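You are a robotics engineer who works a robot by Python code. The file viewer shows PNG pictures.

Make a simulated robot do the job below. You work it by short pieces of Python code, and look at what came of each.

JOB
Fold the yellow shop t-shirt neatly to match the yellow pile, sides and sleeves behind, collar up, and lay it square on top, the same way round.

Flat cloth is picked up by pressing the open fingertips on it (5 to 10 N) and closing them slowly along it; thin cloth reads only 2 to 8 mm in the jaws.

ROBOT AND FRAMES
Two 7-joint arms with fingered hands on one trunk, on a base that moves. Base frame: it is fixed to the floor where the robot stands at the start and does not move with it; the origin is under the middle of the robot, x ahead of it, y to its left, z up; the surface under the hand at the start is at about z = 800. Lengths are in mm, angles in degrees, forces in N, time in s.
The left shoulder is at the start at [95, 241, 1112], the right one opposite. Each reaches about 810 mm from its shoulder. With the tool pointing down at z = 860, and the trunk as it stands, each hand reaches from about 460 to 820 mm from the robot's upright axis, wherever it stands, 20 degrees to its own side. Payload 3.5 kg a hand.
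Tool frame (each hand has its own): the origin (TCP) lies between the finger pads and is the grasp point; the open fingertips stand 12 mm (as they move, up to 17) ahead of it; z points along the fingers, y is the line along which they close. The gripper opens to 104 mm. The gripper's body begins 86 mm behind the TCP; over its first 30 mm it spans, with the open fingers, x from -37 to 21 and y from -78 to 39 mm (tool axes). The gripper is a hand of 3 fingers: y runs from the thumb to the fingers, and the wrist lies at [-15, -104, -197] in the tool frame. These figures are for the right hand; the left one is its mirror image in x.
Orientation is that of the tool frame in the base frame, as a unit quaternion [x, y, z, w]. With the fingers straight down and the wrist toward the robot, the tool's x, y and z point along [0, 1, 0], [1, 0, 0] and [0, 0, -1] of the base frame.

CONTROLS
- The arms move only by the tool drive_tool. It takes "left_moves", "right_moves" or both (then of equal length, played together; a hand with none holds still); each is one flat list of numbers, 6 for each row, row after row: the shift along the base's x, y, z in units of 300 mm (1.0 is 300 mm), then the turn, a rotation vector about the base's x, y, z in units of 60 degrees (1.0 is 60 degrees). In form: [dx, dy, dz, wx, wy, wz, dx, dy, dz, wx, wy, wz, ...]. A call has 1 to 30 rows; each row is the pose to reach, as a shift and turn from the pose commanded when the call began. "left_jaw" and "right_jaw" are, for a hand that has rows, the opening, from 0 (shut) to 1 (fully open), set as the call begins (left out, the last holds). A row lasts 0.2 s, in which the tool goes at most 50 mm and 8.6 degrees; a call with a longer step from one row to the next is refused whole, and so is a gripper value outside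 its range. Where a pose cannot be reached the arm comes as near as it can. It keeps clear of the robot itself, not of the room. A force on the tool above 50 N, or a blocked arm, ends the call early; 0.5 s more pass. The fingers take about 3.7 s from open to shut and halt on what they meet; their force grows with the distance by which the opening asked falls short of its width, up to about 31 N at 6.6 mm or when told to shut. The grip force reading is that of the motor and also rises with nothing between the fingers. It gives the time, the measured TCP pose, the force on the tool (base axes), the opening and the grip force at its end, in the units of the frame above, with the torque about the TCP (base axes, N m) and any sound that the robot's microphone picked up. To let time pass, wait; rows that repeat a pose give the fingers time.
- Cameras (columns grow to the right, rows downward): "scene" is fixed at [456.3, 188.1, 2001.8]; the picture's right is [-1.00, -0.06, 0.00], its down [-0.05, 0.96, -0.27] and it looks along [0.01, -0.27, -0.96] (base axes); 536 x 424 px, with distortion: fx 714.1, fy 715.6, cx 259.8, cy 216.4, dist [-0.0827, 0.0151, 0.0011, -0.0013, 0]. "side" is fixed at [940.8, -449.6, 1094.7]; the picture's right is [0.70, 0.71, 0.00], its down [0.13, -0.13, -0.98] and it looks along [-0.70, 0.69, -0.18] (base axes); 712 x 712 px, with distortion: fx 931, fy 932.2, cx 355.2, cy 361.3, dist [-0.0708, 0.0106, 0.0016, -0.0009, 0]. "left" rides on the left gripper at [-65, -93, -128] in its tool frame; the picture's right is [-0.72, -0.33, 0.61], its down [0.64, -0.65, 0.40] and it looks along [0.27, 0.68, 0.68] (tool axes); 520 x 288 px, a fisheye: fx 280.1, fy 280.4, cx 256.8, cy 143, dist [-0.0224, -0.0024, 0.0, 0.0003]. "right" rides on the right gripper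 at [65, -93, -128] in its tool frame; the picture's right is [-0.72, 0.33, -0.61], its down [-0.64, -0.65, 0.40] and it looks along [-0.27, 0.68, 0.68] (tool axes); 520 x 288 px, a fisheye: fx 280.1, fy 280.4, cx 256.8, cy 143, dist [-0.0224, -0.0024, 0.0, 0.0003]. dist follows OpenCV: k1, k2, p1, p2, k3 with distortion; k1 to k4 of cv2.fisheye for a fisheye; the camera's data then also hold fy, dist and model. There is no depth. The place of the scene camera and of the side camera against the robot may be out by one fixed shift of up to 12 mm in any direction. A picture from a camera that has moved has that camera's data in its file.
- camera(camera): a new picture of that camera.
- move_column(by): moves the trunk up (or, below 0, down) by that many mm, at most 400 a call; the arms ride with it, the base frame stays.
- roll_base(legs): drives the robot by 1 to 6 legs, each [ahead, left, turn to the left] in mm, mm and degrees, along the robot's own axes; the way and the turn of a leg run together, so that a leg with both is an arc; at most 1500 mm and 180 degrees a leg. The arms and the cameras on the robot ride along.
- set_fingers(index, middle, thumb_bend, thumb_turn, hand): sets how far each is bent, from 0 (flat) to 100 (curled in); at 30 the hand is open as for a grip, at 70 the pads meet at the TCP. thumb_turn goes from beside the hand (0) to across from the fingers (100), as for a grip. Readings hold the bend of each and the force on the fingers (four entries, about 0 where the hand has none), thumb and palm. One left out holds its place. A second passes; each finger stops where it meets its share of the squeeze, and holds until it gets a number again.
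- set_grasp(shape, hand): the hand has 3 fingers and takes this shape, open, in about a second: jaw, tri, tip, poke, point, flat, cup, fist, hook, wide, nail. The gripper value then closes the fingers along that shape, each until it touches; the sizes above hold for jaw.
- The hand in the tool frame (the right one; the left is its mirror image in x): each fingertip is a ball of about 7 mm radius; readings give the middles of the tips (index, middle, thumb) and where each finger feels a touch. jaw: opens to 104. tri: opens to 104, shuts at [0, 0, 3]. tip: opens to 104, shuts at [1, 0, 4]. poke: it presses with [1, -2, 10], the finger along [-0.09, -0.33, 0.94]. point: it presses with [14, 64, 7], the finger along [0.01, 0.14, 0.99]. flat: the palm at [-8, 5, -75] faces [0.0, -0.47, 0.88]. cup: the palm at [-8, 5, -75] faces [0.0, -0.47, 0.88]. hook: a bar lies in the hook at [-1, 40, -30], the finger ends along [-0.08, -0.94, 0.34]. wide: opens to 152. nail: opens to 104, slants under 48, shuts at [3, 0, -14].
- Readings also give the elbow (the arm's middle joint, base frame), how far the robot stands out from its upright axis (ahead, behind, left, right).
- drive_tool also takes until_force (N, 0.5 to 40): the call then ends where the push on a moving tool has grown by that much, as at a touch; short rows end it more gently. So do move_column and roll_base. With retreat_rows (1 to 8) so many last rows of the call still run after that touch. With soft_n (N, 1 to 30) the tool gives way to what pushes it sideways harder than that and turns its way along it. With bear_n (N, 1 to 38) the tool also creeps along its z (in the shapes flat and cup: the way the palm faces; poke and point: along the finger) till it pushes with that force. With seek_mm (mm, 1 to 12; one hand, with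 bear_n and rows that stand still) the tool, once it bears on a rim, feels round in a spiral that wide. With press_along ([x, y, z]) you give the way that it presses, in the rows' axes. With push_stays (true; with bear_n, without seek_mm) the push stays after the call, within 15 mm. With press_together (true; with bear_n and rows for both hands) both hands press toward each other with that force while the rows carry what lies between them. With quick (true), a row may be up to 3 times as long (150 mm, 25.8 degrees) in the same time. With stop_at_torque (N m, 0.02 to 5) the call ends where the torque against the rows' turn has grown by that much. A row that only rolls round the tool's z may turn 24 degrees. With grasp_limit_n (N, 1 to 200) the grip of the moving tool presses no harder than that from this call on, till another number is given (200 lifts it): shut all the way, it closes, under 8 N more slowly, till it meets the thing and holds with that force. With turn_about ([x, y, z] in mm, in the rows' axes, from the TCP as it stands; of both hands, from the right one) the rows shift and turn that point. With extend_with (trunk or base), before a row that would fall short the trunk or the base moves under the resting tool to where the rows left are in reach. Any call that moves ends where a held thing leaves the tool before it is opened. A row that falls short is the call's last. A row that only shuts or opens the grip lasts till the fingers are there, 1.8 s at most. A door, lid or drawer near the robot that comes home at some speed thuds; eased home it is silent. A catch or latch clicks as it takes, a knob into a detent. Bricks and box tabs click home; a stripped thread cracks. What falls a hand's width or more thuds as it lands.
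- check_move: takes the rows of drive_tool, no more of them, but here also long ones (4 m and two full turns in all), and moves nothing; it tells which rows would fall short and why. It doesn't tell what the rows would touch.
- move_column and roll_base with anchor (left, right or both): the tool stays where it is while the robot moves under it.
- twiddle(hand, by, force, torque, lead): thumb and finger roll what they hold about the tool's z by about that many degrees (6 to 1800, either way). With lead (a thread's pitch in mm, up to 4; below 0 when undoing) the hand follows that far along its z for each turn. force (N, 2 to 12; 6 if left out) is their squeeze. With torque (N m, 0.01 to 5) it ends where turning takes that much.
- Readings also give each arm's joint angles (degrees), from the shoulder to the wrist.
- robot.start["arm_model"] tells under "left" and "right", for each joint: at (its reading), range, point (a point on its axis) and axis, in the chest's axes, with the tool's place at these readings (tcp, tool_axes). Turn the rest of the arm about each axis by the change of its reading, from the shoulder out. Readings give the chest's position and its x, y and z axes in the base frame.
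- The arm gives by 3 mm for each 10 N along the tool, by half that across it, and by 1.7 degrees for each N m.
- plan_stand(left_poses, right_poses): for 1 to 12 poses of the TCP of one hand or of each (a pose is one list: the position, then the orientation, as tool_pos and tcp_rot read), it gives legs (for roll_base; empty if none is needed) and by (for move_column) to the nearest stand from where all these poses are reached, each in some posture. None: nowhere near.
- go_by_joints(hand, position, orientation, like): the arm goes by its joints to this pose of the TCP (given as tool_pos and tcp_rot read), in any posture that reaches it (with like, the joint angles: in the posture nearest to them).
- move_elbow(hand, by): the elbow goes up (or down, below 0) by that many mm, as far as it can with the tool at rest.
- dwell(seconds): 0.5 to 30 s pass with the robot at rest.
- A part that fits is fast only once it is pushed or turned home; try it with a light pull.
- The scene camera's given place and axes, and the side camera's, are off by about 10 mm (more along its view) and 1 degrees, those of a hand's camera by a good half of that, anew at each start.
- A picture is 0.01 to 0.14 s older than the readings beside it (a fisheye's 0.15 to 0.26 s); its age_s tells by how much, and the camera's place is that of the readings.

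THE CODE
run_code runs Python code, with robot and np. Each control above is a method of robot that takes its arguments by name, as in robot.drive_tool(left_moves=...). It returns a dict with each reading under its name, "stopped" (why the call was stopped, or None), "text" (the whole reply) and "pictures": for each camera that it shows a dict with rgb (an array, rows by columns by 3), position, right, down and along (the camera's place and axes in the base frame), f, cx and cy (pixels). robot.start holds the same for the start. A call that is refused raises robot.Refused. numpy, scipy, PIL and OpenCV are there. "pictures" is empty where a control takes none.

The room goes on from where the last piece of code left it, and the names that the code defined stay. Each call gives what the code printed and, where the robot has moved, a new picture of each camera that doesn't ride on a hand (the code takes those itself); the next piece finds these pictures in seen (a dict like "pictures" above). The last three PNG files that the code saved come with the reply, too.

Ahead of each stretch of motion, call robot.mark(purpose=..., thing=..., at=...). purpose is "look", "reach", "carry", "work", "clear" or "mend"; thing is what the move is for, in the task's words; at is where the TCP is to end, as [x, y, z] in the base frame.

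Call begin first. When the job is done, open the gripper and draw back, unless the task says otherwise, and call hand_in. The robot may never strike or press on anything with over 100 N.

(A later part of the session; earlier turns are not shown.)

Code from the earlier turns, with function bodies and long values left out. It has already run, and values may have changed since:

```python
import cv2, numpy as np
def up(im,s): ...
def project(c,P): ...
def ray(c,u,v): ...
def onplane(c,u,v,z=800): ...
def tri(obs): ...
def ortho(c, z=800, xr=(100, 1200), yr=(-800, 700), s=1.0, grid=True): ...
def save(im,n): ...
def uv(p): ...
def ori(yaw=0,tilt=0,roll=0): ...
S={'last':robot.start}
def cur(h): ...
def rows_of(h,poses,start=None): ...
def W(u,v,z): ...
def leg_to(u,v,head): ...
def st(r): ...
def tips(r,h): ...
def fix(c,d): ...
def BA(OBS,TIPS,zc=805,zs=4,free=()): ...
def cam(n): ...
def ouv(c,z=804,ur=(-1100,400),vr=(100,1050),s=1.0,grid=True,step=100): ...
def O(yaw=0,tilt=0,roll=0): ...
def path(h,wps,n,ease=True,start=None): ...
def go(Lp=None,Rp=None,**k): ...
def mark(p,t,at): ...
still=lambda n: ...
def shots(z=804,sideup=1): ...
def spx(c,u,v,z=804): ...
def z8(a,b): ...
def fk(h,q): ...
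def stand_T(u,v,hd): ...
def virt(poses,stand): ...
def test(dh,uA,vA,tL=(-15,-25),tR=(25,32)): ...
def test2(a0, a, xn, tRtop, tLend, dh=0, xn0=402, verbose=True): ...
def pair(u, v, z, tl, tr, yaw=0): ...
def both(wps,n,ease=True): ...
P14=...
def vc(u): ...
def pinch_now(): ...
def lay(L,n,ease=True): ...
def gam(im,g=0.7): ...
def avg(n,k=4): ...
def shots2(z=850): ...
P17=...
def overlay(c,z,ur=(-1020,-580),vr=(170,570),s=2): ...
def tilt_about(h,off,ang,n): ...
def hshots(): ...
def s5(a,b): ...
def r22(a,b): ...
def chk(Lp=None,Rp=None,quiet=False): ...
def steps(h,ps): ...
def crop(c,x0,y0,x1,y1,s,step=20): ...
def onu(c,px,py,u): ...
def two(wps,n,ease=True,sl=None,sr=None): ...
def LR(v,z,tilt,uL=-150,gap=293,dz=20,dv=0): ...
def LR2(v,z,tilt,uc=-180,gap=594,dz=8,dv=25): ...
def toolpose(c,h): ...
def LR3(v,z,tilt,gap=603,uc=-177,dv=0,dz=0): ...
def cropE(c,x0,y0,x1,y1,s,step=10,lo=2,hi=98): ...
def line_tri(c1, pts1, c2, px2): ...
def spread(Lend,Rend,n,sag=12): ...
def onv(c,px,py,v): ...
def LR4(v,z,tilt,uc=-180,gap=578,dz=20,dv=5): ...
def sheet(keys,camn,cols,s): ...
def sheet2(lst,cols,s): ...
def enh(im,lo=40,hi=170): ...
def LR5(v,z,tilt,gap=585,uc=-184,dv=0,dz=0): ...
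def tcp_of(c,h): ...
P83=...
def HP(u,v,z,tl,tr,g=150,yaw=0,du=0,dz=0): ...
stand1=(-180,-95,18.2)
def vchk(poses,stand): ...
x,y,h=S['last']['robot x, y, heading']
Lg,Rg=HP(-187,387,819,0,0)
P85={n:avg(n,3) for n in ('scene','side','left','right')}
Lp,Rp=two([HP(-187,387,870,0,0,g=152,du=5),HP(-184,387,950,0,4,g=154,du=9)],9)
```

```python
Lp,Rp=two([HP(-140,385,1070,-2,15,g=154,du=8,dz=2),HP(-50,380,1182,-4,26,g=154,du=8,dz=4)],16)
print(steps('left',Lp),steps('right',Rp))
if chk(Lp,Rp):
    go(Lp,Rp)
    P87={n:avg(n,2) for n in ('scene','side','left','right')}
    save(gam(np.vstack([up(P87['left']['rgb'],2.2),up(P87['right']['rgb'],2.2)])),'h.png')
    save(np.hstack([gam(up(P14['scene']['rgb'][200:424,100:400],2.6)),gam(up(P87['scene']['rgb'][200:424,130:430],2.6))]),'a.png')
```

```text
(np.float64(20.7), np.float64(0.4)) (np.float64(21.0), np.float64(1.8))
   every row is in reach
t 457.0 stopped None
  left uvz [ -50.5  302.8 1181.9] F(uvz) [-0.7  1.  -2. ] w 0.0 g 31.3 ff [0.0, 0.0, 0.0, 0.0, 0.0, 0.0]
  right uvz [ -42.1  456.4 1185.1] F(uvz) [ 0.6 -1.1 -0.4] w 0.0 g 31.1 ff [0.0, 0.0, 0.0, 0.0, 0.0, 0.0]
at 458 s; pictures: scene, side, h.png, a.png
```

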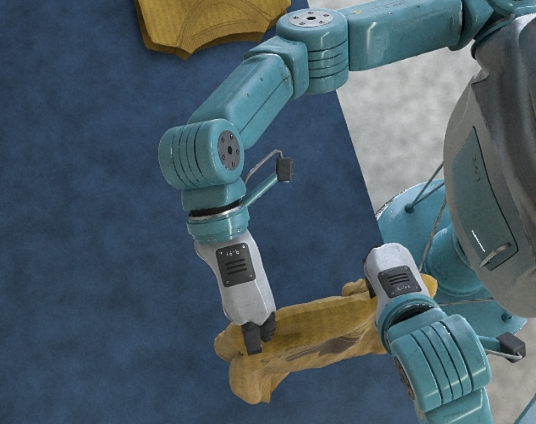

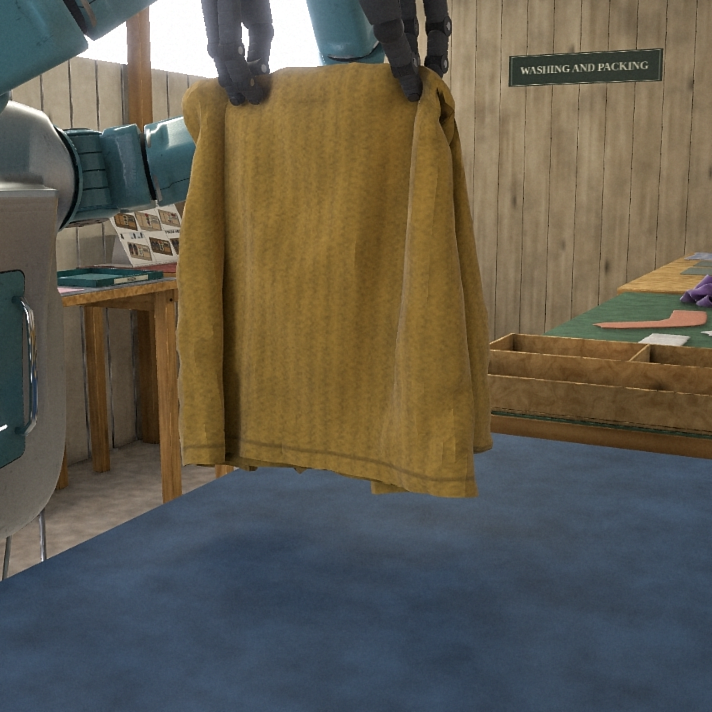

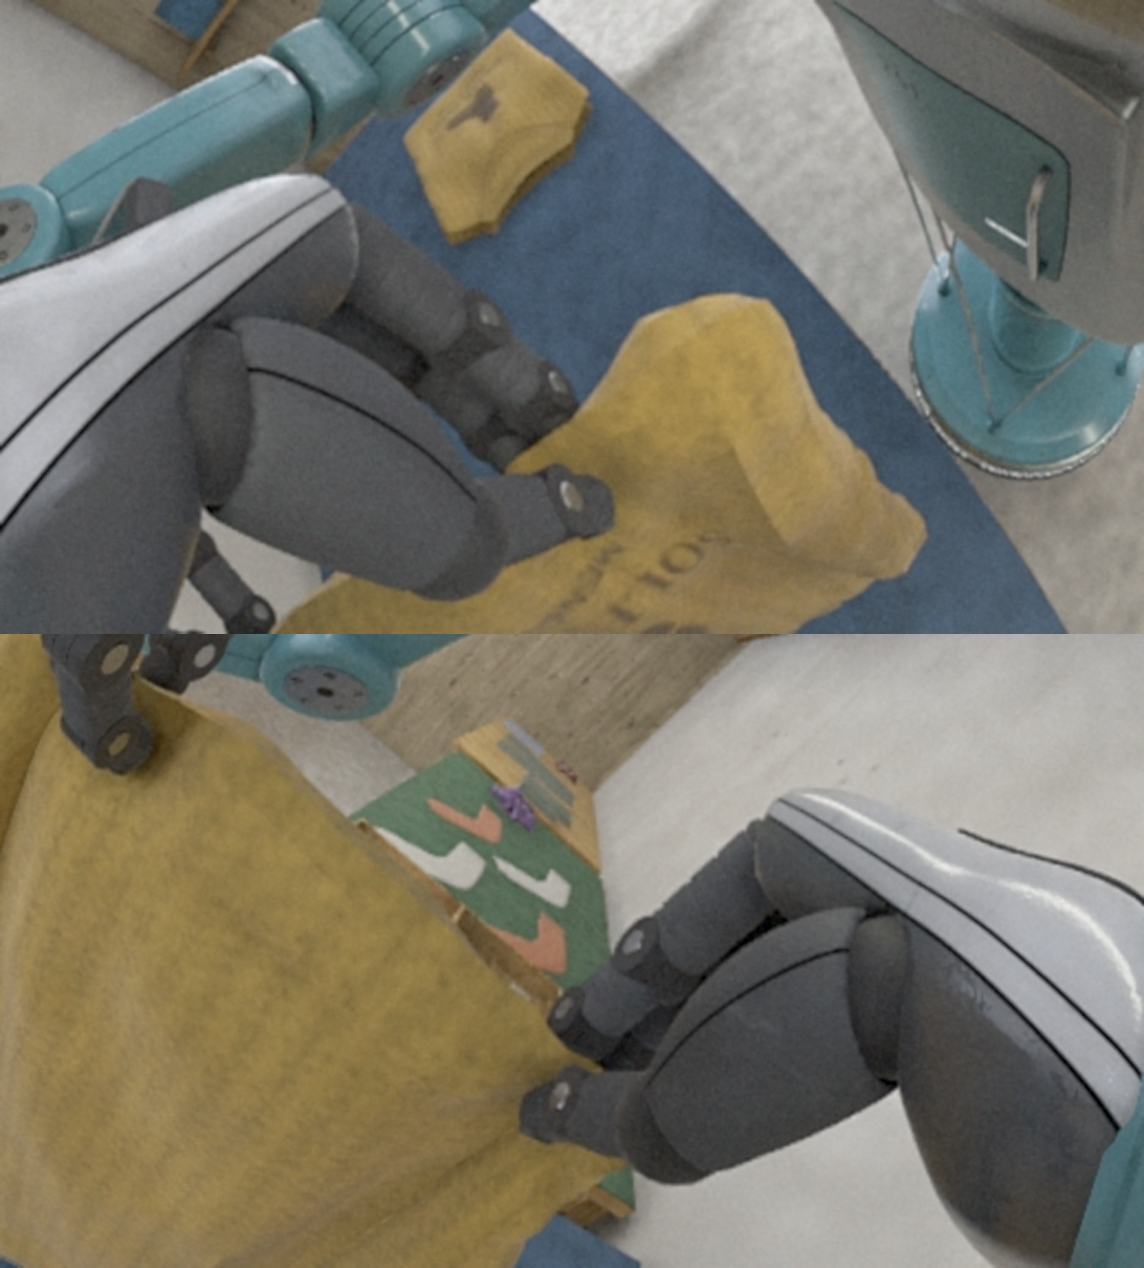

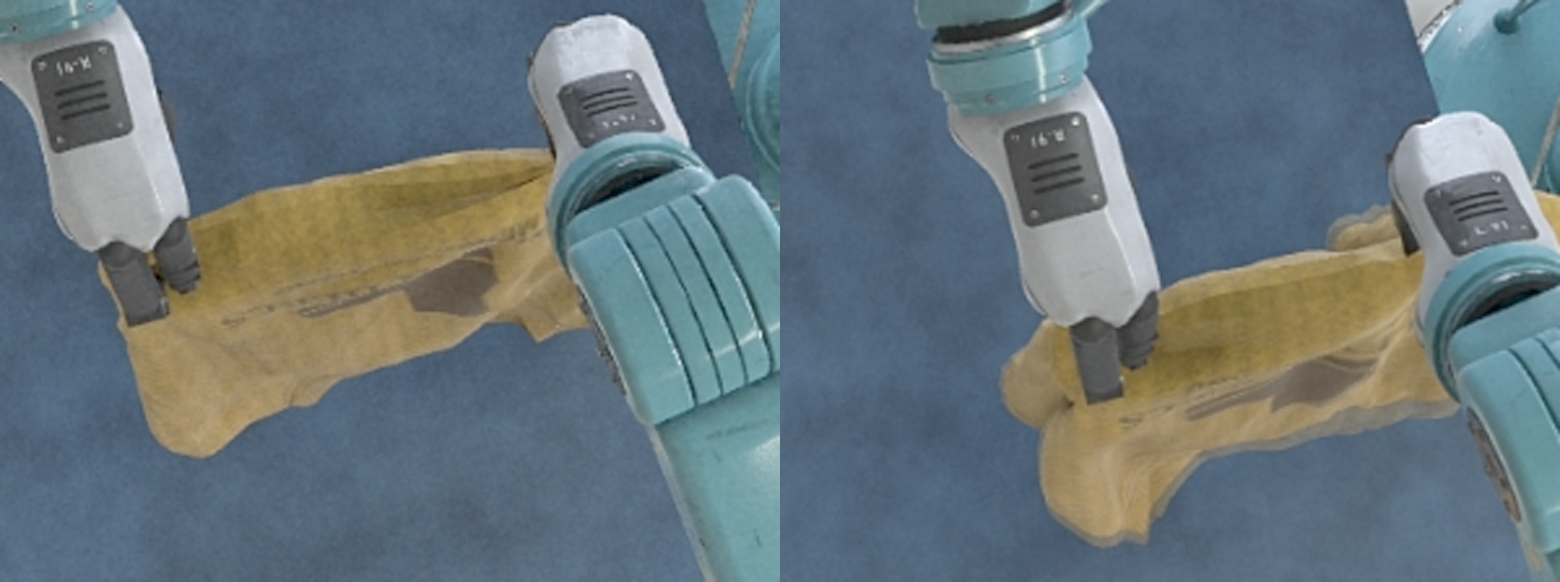

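```python
P88={n:avg(n,1) for n in ('scene','side','left','right')}
a=gam(ouv(P14['scene'],z=865,ur=(-220,60),vr=(250,650),s=2,step=20));b=gam(ouv(P88['scene'],z=865,ur=(-160,120),vr=(180,580),s=2,step=20))
save(np.hstack([a,b]),'a.png')
a=gam(ouv(P14['left'],z=865,ur=(-220,60),vr=(180,580),s=2,step=20));b=gam(ouv(P88['left'],z=865,ur=(-160,120),vr=(110,510),s=2,step=20))
save(np.hstack([a,b]),'b.png')
save(crop(P88['side'],150,40,530,520,2.3,step=20),'c.png')
```

```text
at 463 s; pictures: a.png, b.png, c.png
```

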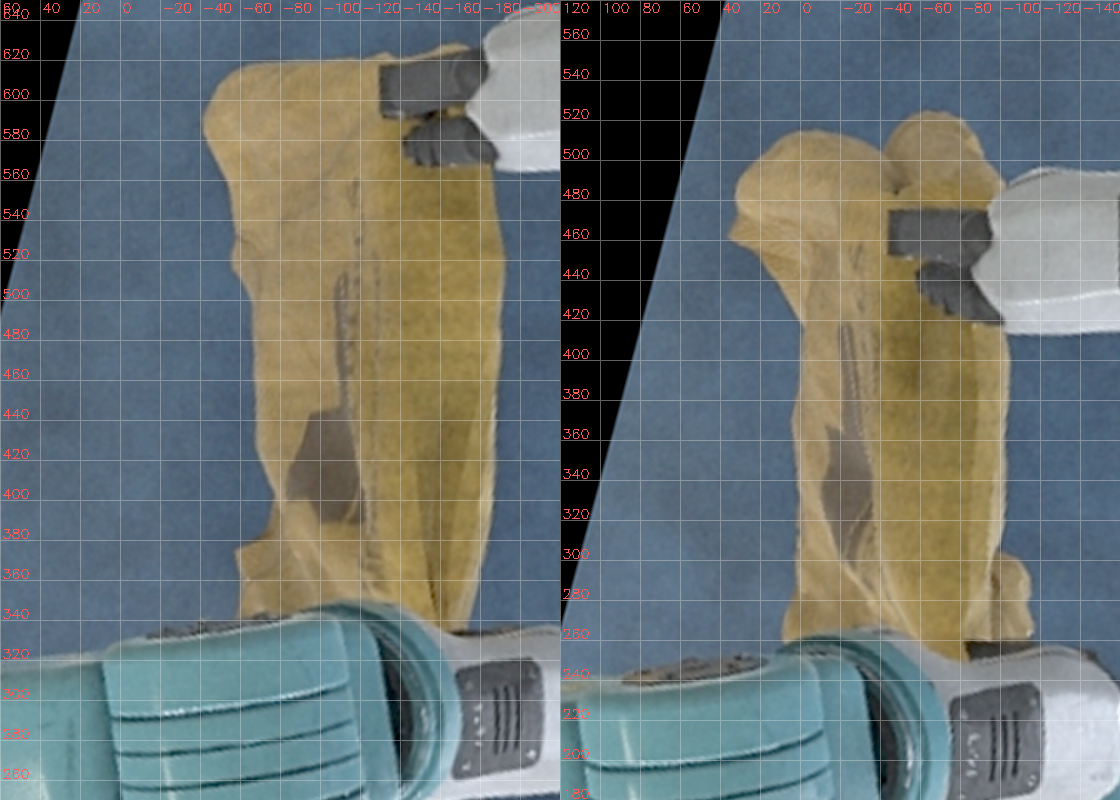

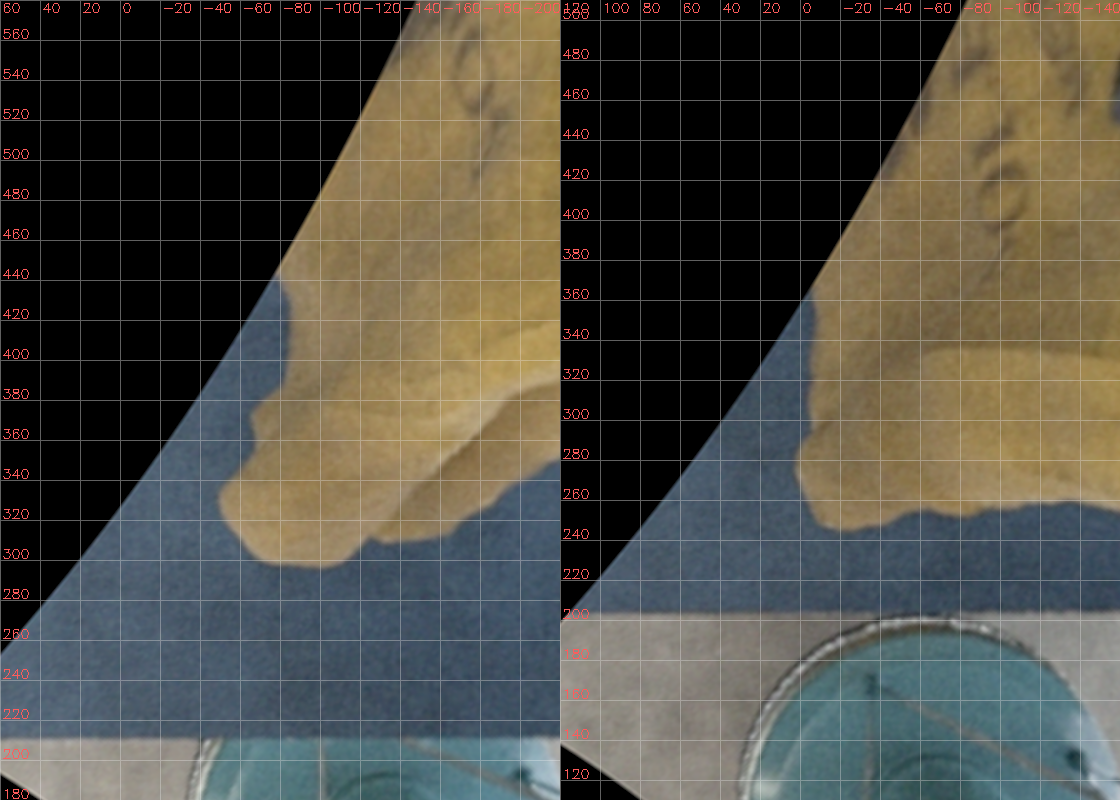

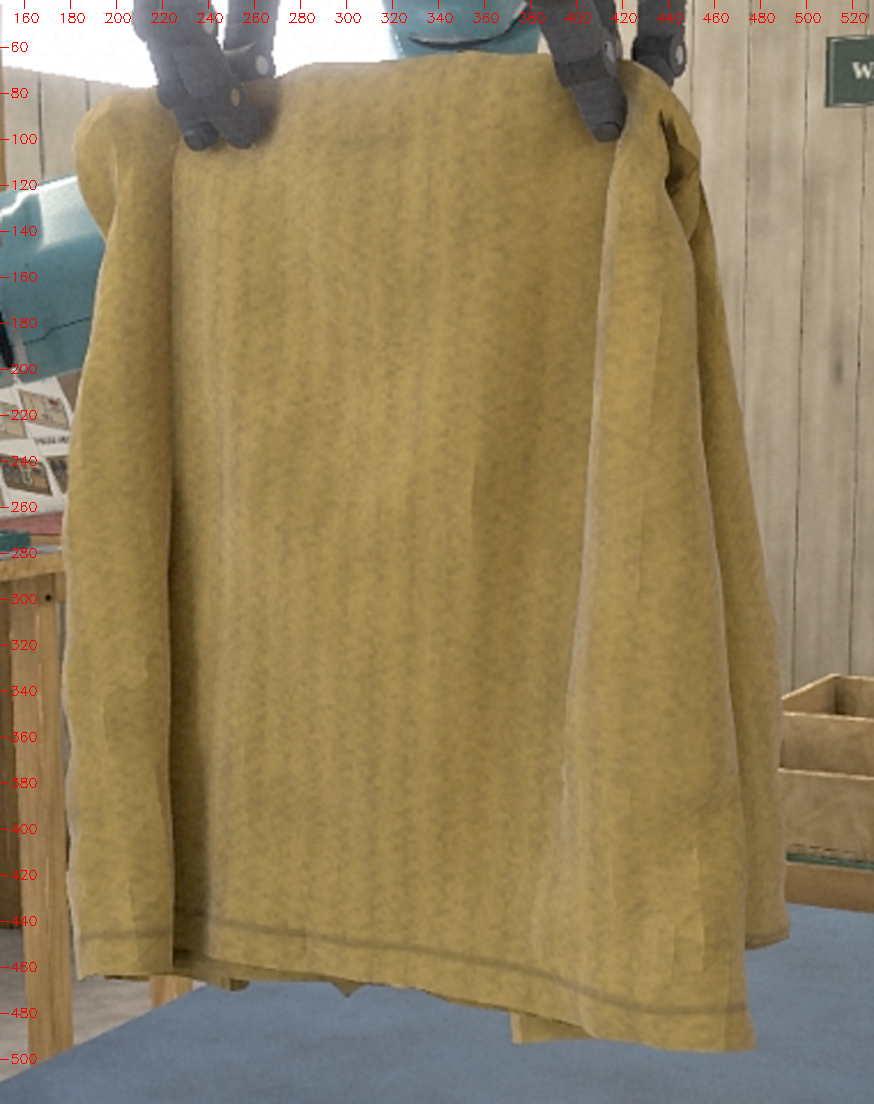

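```python
def HQ(u,v,z,tl,tr,yaw=2.5): return HP(u-4,v,z,tl,tr,g=154,yaw=yaw,du=8,dz=3)
lay=[HQ(-572,372,1182,-4,26),HQ(-590,373,1128,-5,27),HQ(-740,384,1020,-9,29),HQ(-936,399,872,-16,30),HQ(-958,400,895,-16,30),HQ(-955,400,960,-8,15)]
for ub in (-700,-715,-730,-745):
  for vb in (-95,-80):
    print(ub,vb,vchk(lay,(ub,vb,18.2)))
```

```text
left hand would fall short: row 4, 5, 6 (row 4: joint 2 at its end (1 is at the shoulder); short by 23.0 mm and 1.0 degrees; no clear posture reaches the last pose from h
-700 -95 False
   left hand would fall short: row 4, 5, 6 (row 4: joint 2 at its end (1 is at the shoulder); short by 20.0 mm and 1.0 degrees; no clear posture reaches the last pose from h
-700 -80 False
   left hand would fall short: row 4, 5, 6 (row 4: joint 2 at its end (1 is at the shoulder); short by 7.0 mm and 0.0 degrees; no clear posture reaches the last pose from he
-715 -95 False
   left hand would fall short: row 4, 5, 6 (row 4: joint 2 at its end (1 is at the shoulder); short by 3.0 mm and 0.0 degrees; the last pose is in reach with the trunk moved
-715 -80 False
   left hand would fall short: row 5 (row 5: joint 2 at its end (1 is at the shoulder); short by 19.0 mm and 0.0 degrees; the last pose is in reach with the trunk moved by 5
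-730 -95 False
   left hand would fall short: row 5 (row 5: joint 2 at its end (1 is at the shoulder); short by 14.0 mm and 0.0 degrees; the last pose is in reach with the trunk moved by 5
-730 -80 False
   every row is in reach
-745 -95 True
   every row is in reach
-745 -80 True
at 466 s; pictures: scene, side
```

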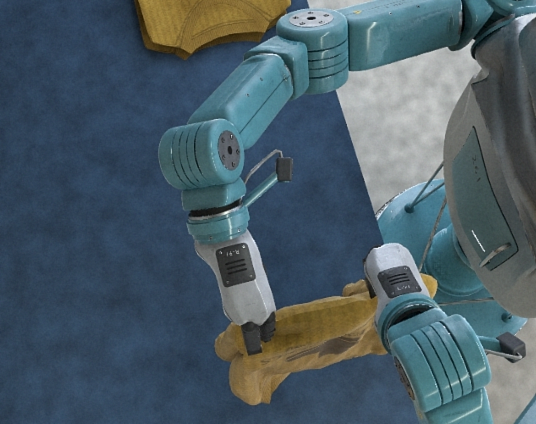

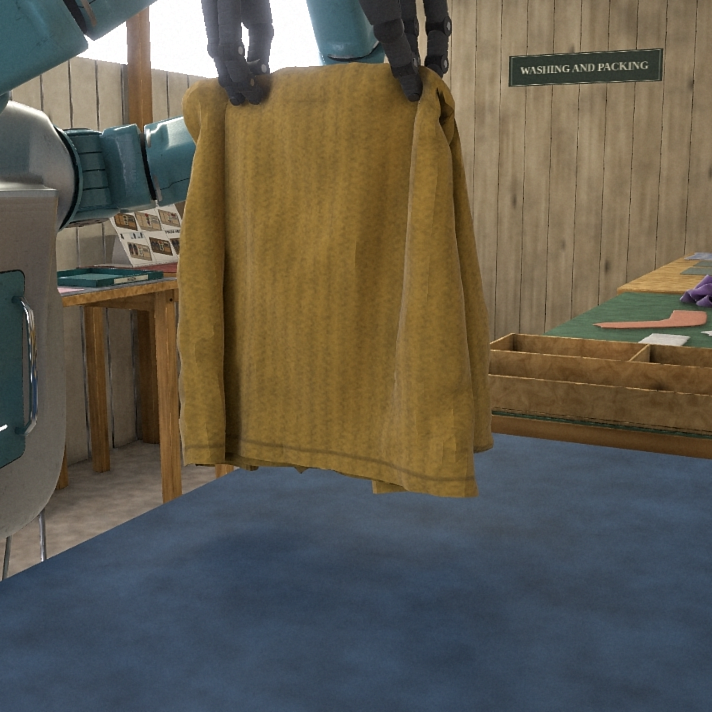

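```python
mark('carry','yellow t-shirt onto the yellow pile',W(-930,476,875))
st(robot.roll_base(legs=[leg_to(-735,-93,18.2)]))
x,y,h=S['last']['robot x, y, heading'];print(uv(np.array([x,y,0])),h)
P89={n:avg(n,1) for n in ('scene','left','right')}
save(gam(np.vstack([up(P89['left']['rgb'],2.2),up(P89['right']['rgb'],2.2)])),'h.png')
save(overlay(P89['scene'],850,ur=(-780,-480),vr=(170,570),s=2),'a.png')
```

```text
t 469.6 stopped None
  left uvz [-608.3  303.9 1181.8] F(uvz) [-1.   1.8 -1.9] w 0.0 g 30.9 ff [0.0, 0.0, 0.0, 0.1, 0.0, 0.0]
  right uvz [-598.2  457.8 1185.3] F(uvz) [ 0.9 -0.3 -0.4] w 0.0 g 30.4 ff [0.0, 0.1, 0.0, 0.0, 0.0, 0.0]
[-742.5  -91.5    0. ] 19.1
at 470 s; pictures: scene, side, h.png, a.png
```

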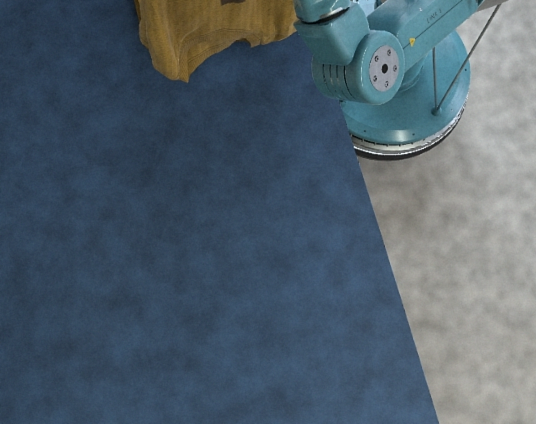

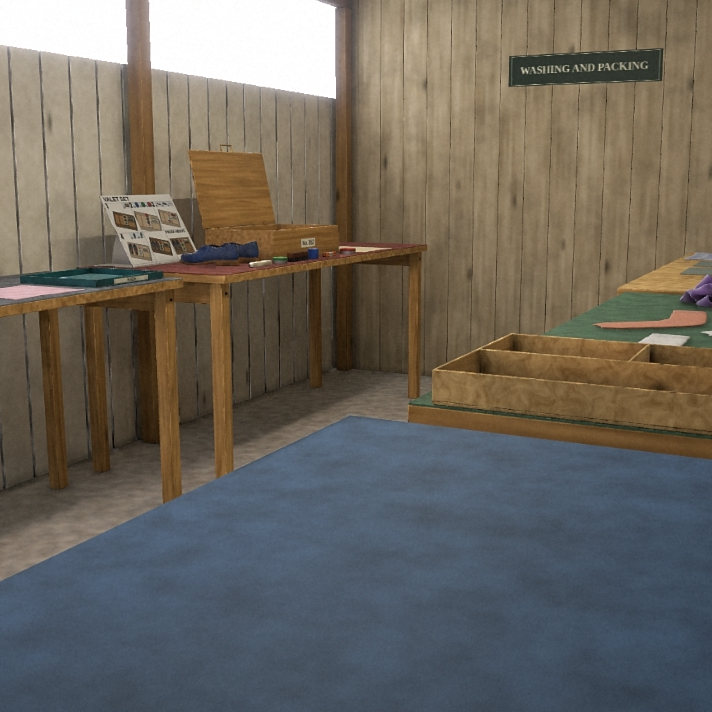

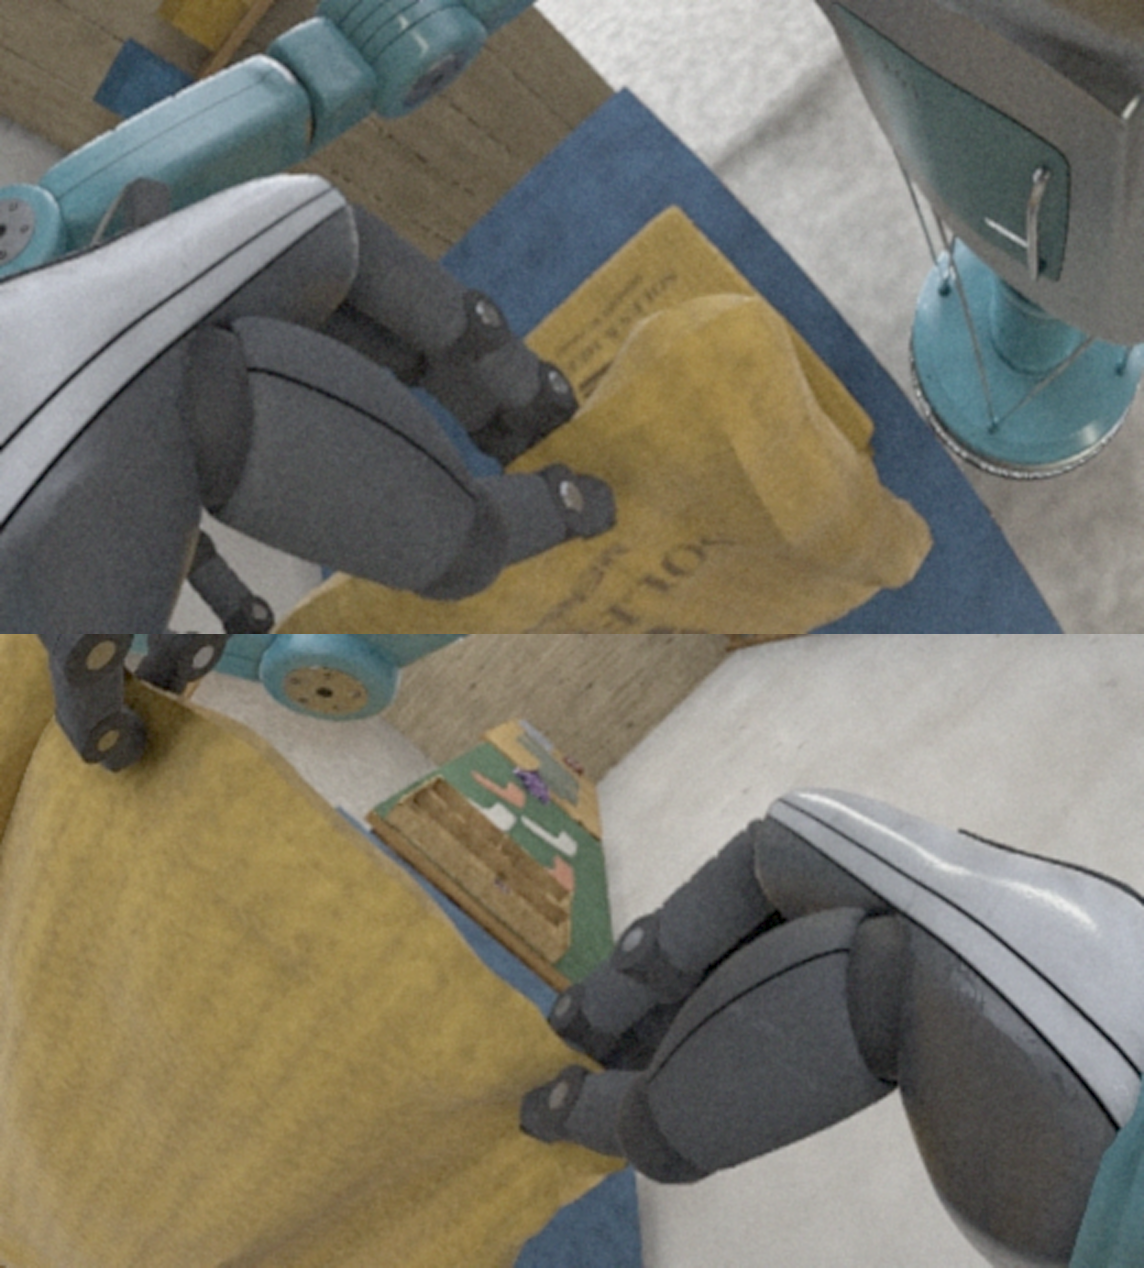

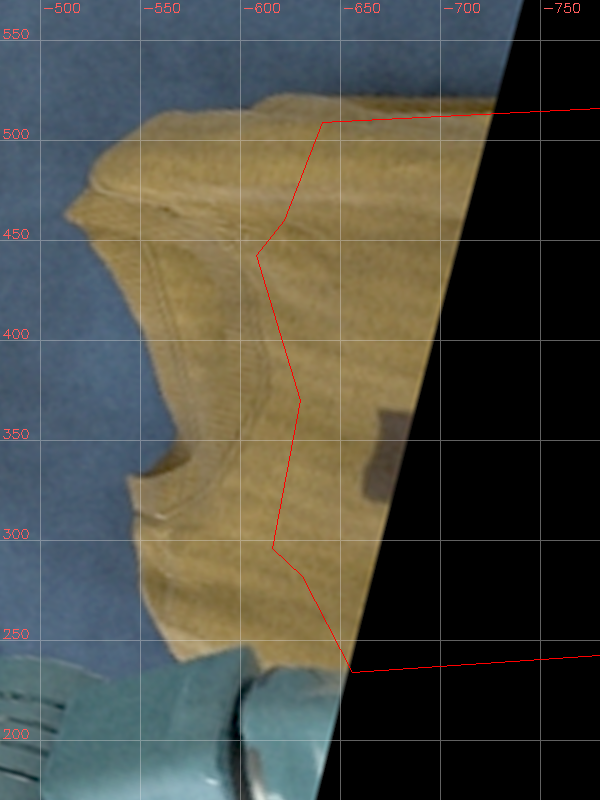

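```python
Lp,Rp=two([HQ(-603,374,1135,-5,27),HQ(-670,378,1078,-7,28),HQ(-770,386,1000,-10,29)],15)
L2,R2=two([HQ(-936,399,872,-16,30)],5,sl=Lp[-1],sr=Rp[-1])
print(steps('left',Lp),steps('right',Rp))
if chk(Lp+L2,Rp+R2):
    go(Lp,Rp)
    P90={n:avg(n,2) for n in ('scene','left','right')}
    save(gam(np.vstack([up(P90['left']['rgb'],2.2),up(P90['right']['rgb'],2.2)])),'h.png')
    save(overlay(P90['scene'],850,ur=(-780,-480),vr=(170,570),s=2),'a.png')
```

```text
(np.float64(24.5), np.float64(0.7)) (np.float64(25.3), np.float64(0.7))
   every row is in reach
t 475.4 stopped None
  left uvz [-776.9  309.5  999.8] F(uvz) [-0.4  1.1 -0.9] w 0.0 g 31.1 ff [0.0, 0.1, 0.0, 0.0, 0.1, 0.0]
  right uvz [-762.8  464.  1003. ] F(uvz) [ 1.4 -1.2  0.4] w 0.0 g 30.7 ff [0.0, 0.1, 0.1, 0.1, 0.0, 0.0]
at 476 s; pictures: scene, side, h.png, a.png
```

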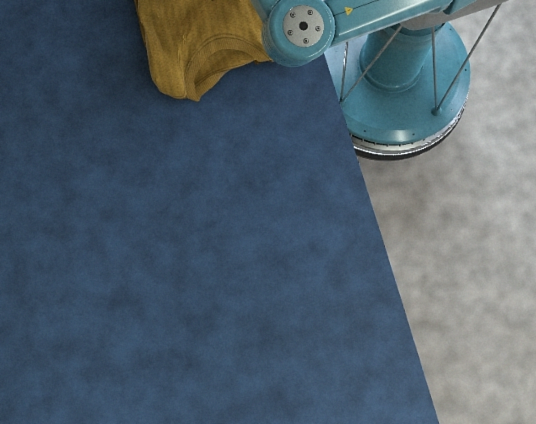

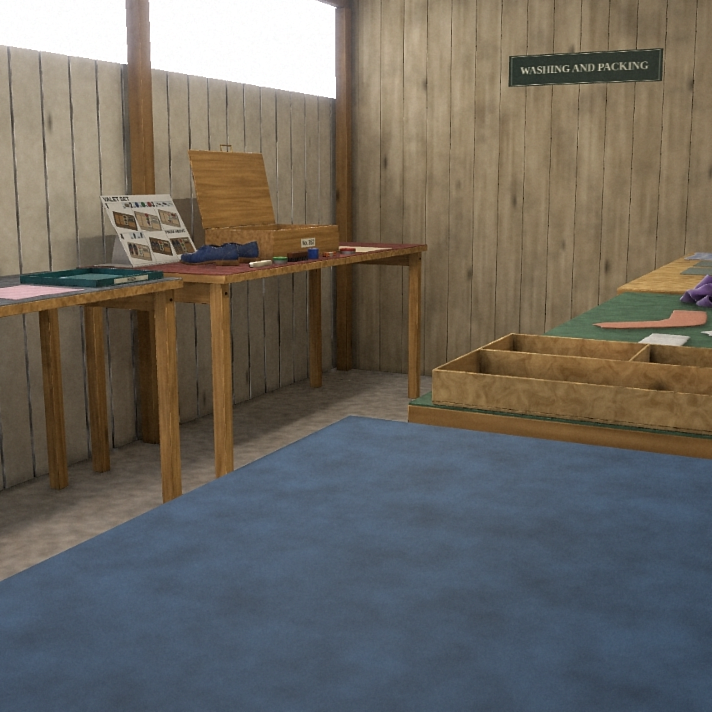

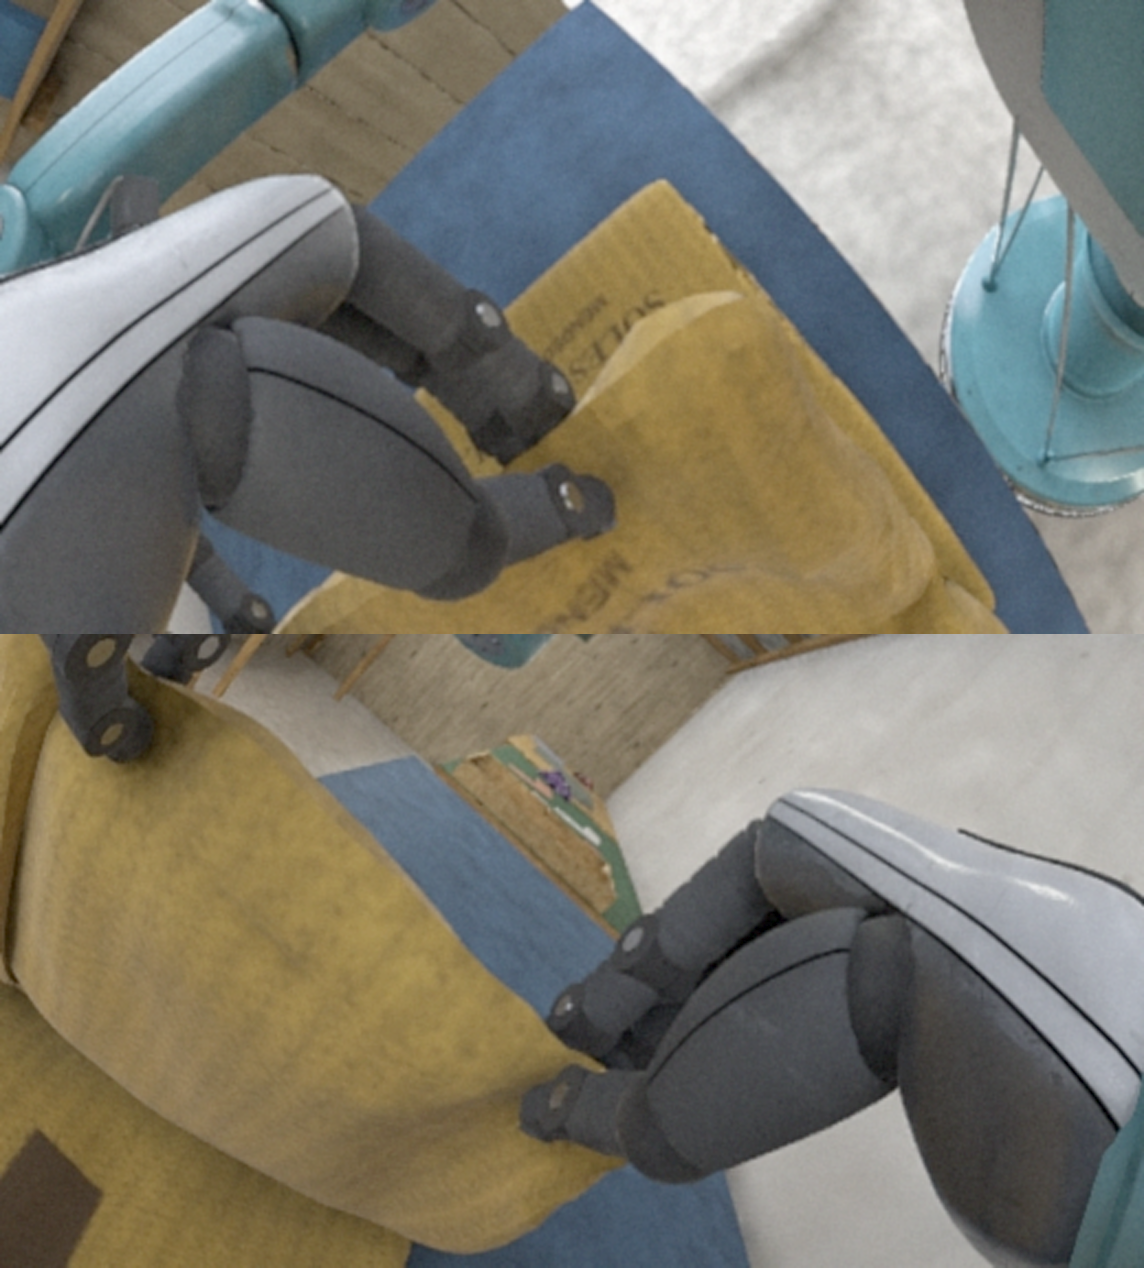

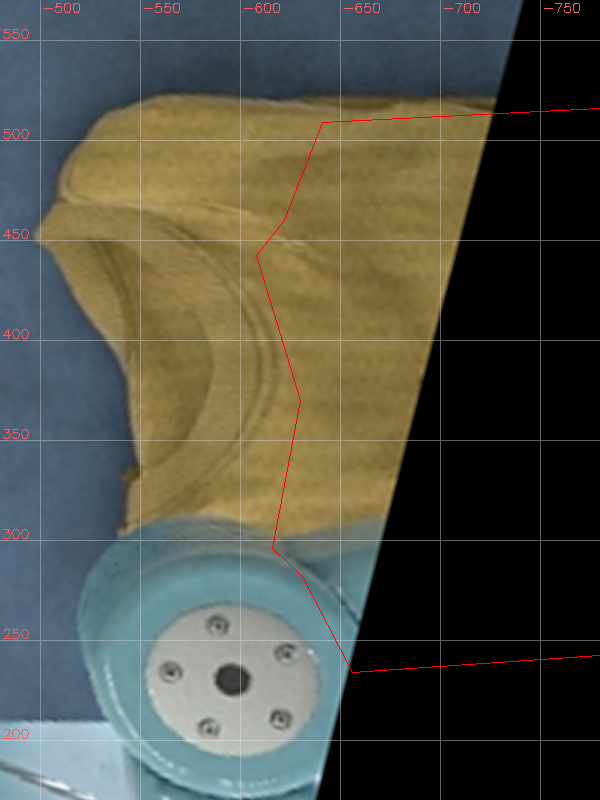

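```python
Lp,Rp=two([HQ(-860,390,925,-13,30),HQ(-925,395,876,-16,30)],12)
print(steps('left',Lp),steps('right',Rp))
if chk(Lp,Rp):
    go(Lp,Rp)
    P91={n:avg(n,3) for n in ('scene','left','right')}
    save(gam(np.vstack([up(P91['left']['rgb'],2.2),up(P91['right']['rgb'],2.2)])),'h.png')
    save(np.hstack([overlay(P91['scene'],850,ur=(-780,-480),vr=(170,570),s=2),overlay(P17['scene'],850,ur=(-780,-480),vr=(170,570),s=2)]),'a.png')
```

```text
(np.float64(20.6), np.float64(0.7)) (np.float64(20.6), np.float64(0.2))
   every row is in reach
t 478.5 stopped None
  left uvz [-932.5  317.3  876.1] F(uvz) [-0.7  0.8 -1.2] w 0.0 g 30.4 ff [0.1, 0.0, 0.0, 0.1, 0.1, 0.0]
  right uvz [-916.9  471.4  879.8] F(uvz) [ 2.1 -0.6  0.4] w 0.0 g 31.2 ff [0.0, 0.0, 0.1, 0.0, 0.1, 0.1]
at 480 s; pictures: scene, side, h.png, a.png
```

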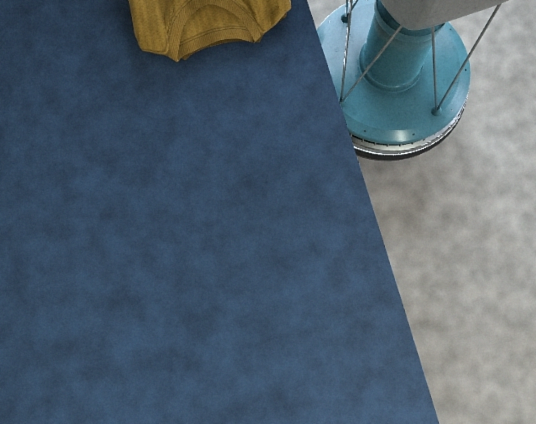

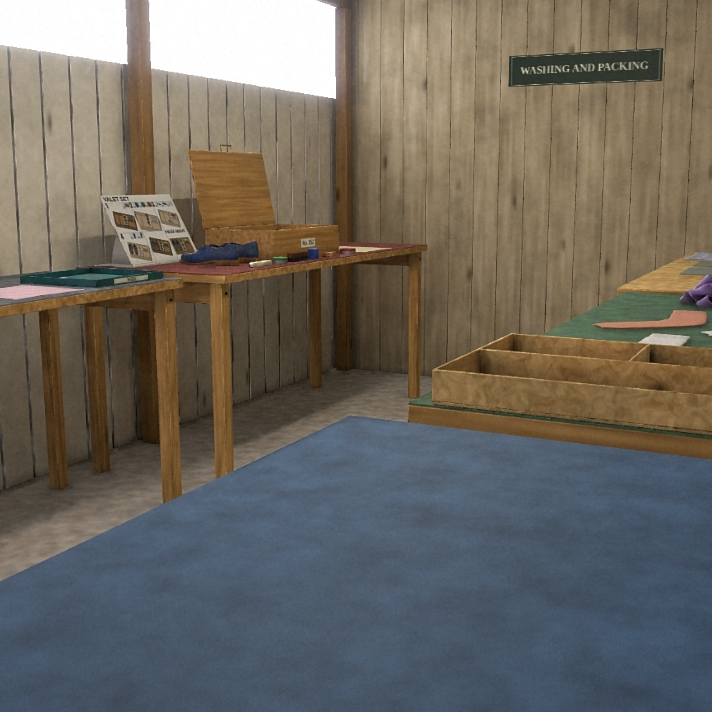

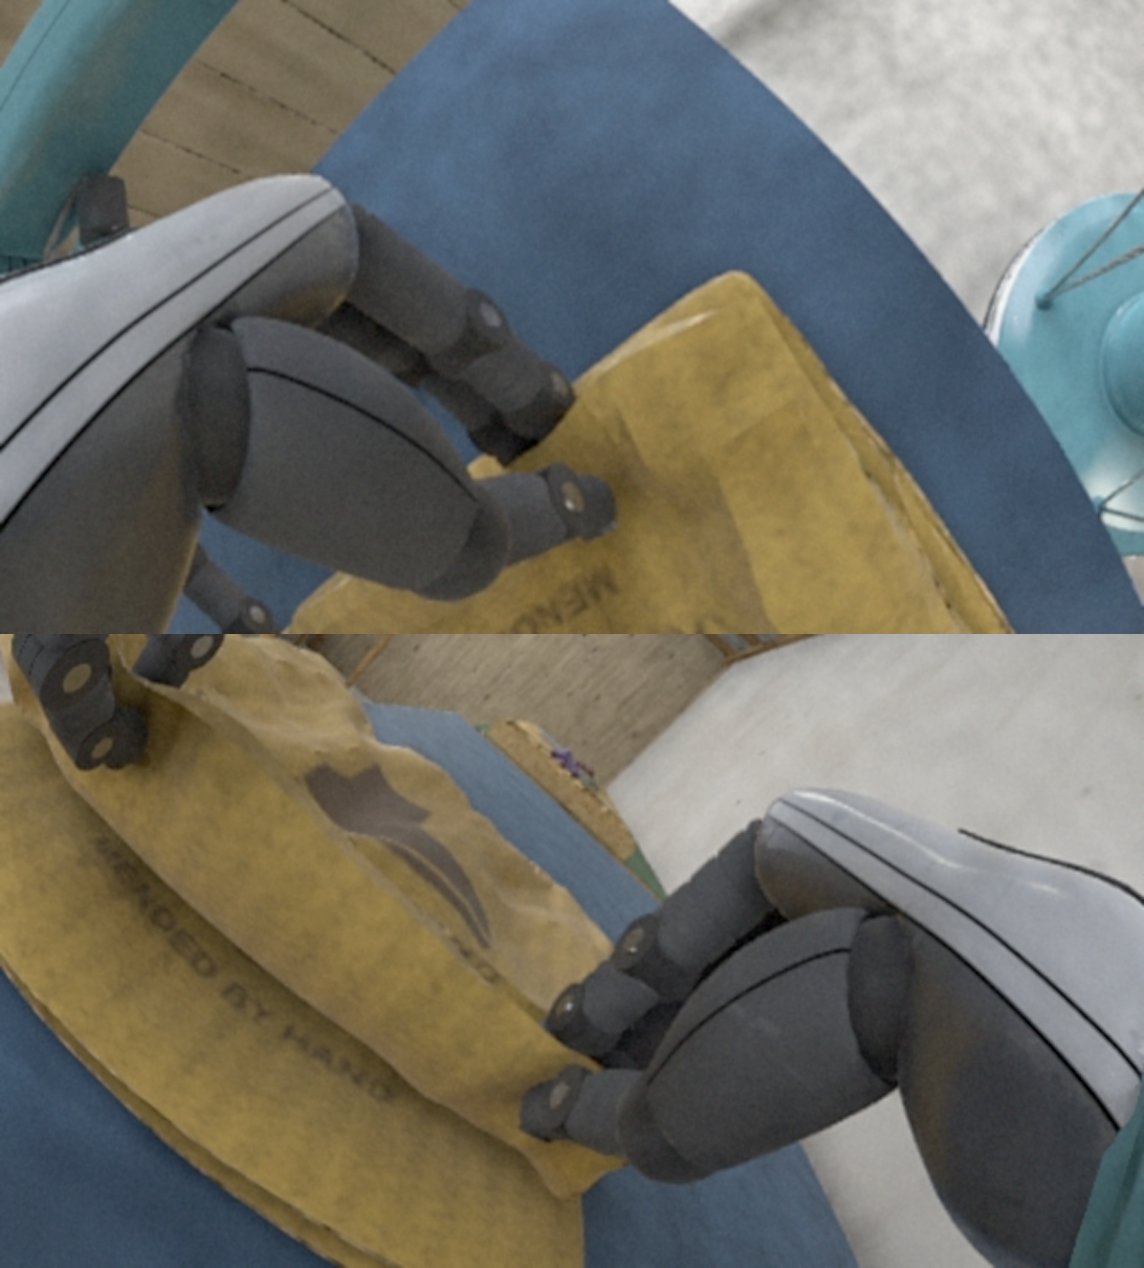

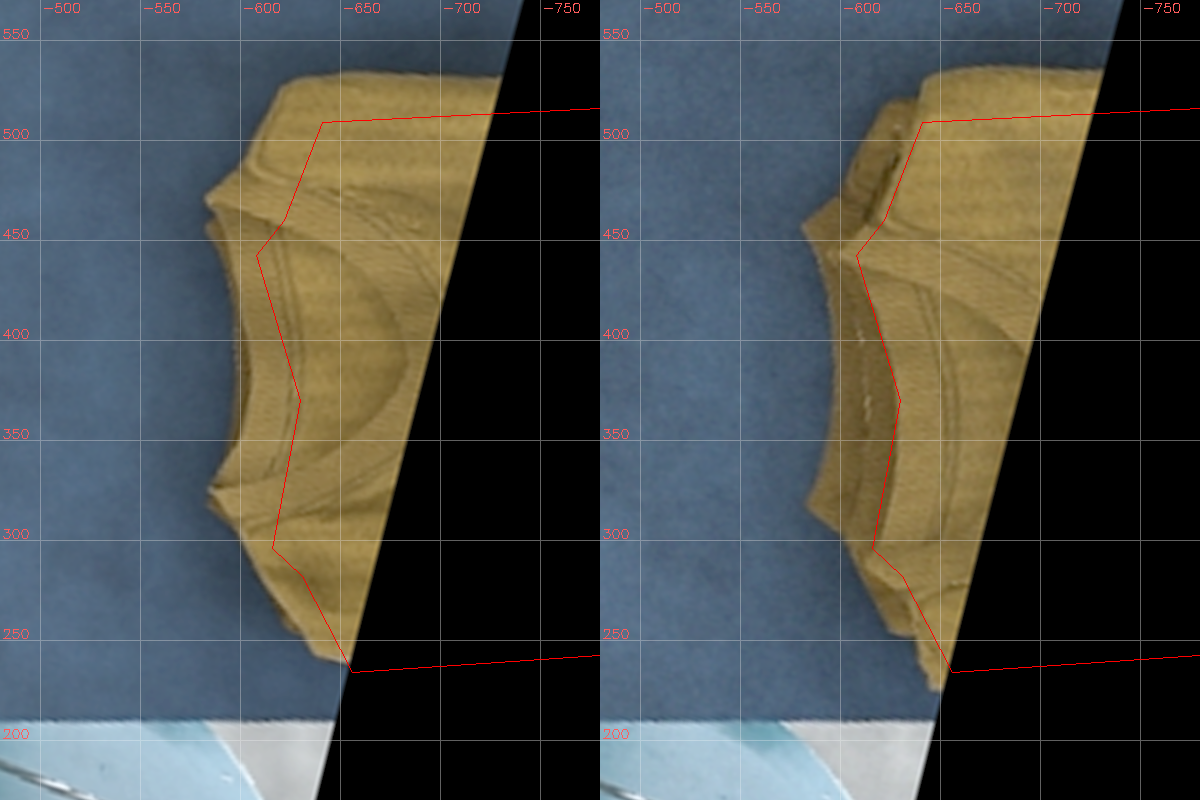

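```python
Lp,Rp=two([HQ(-941,394,871,-16,30,yaw=6)],5)
ok=chk(Lp,Rp)
if ok:
    go(Lp,Rp)
    P92={n:avg(n,3) for n in ('scene','left','right')}
    save(gam(np.vstack([up(P92['left']['rgb'],2.2),up(P92['right']['rgb'],2.2)])),'h.png')
    save(np.hstack([overlay(P92['scene'],845,ur=(-780,-480),vr=(170,570),s=2),overlay(P83['scene'],828,ur=(-780,-480),vr=(170,570),s=2)]),'a.png')
```

```text
every row is in reach
t 481.1 stopped None
  left uvz [-952.7  318.   870.8] F(uvz) [-0.4  1.3 -1.3] w 0.0 g 31.1 ff [0.0, 0.0, 0.0, 0.0, 0.0, 0.1]
  right uvz [-928.5  470.5  873.8] F(uvz) [ 1.6 -0.3  0.8] w 0.0 g 31.0 ff [0.0, 0.0, 0.1, 0.0, 0.0, 0.0]
at 482 s; pictures: scene, side, h.png, a.png
```

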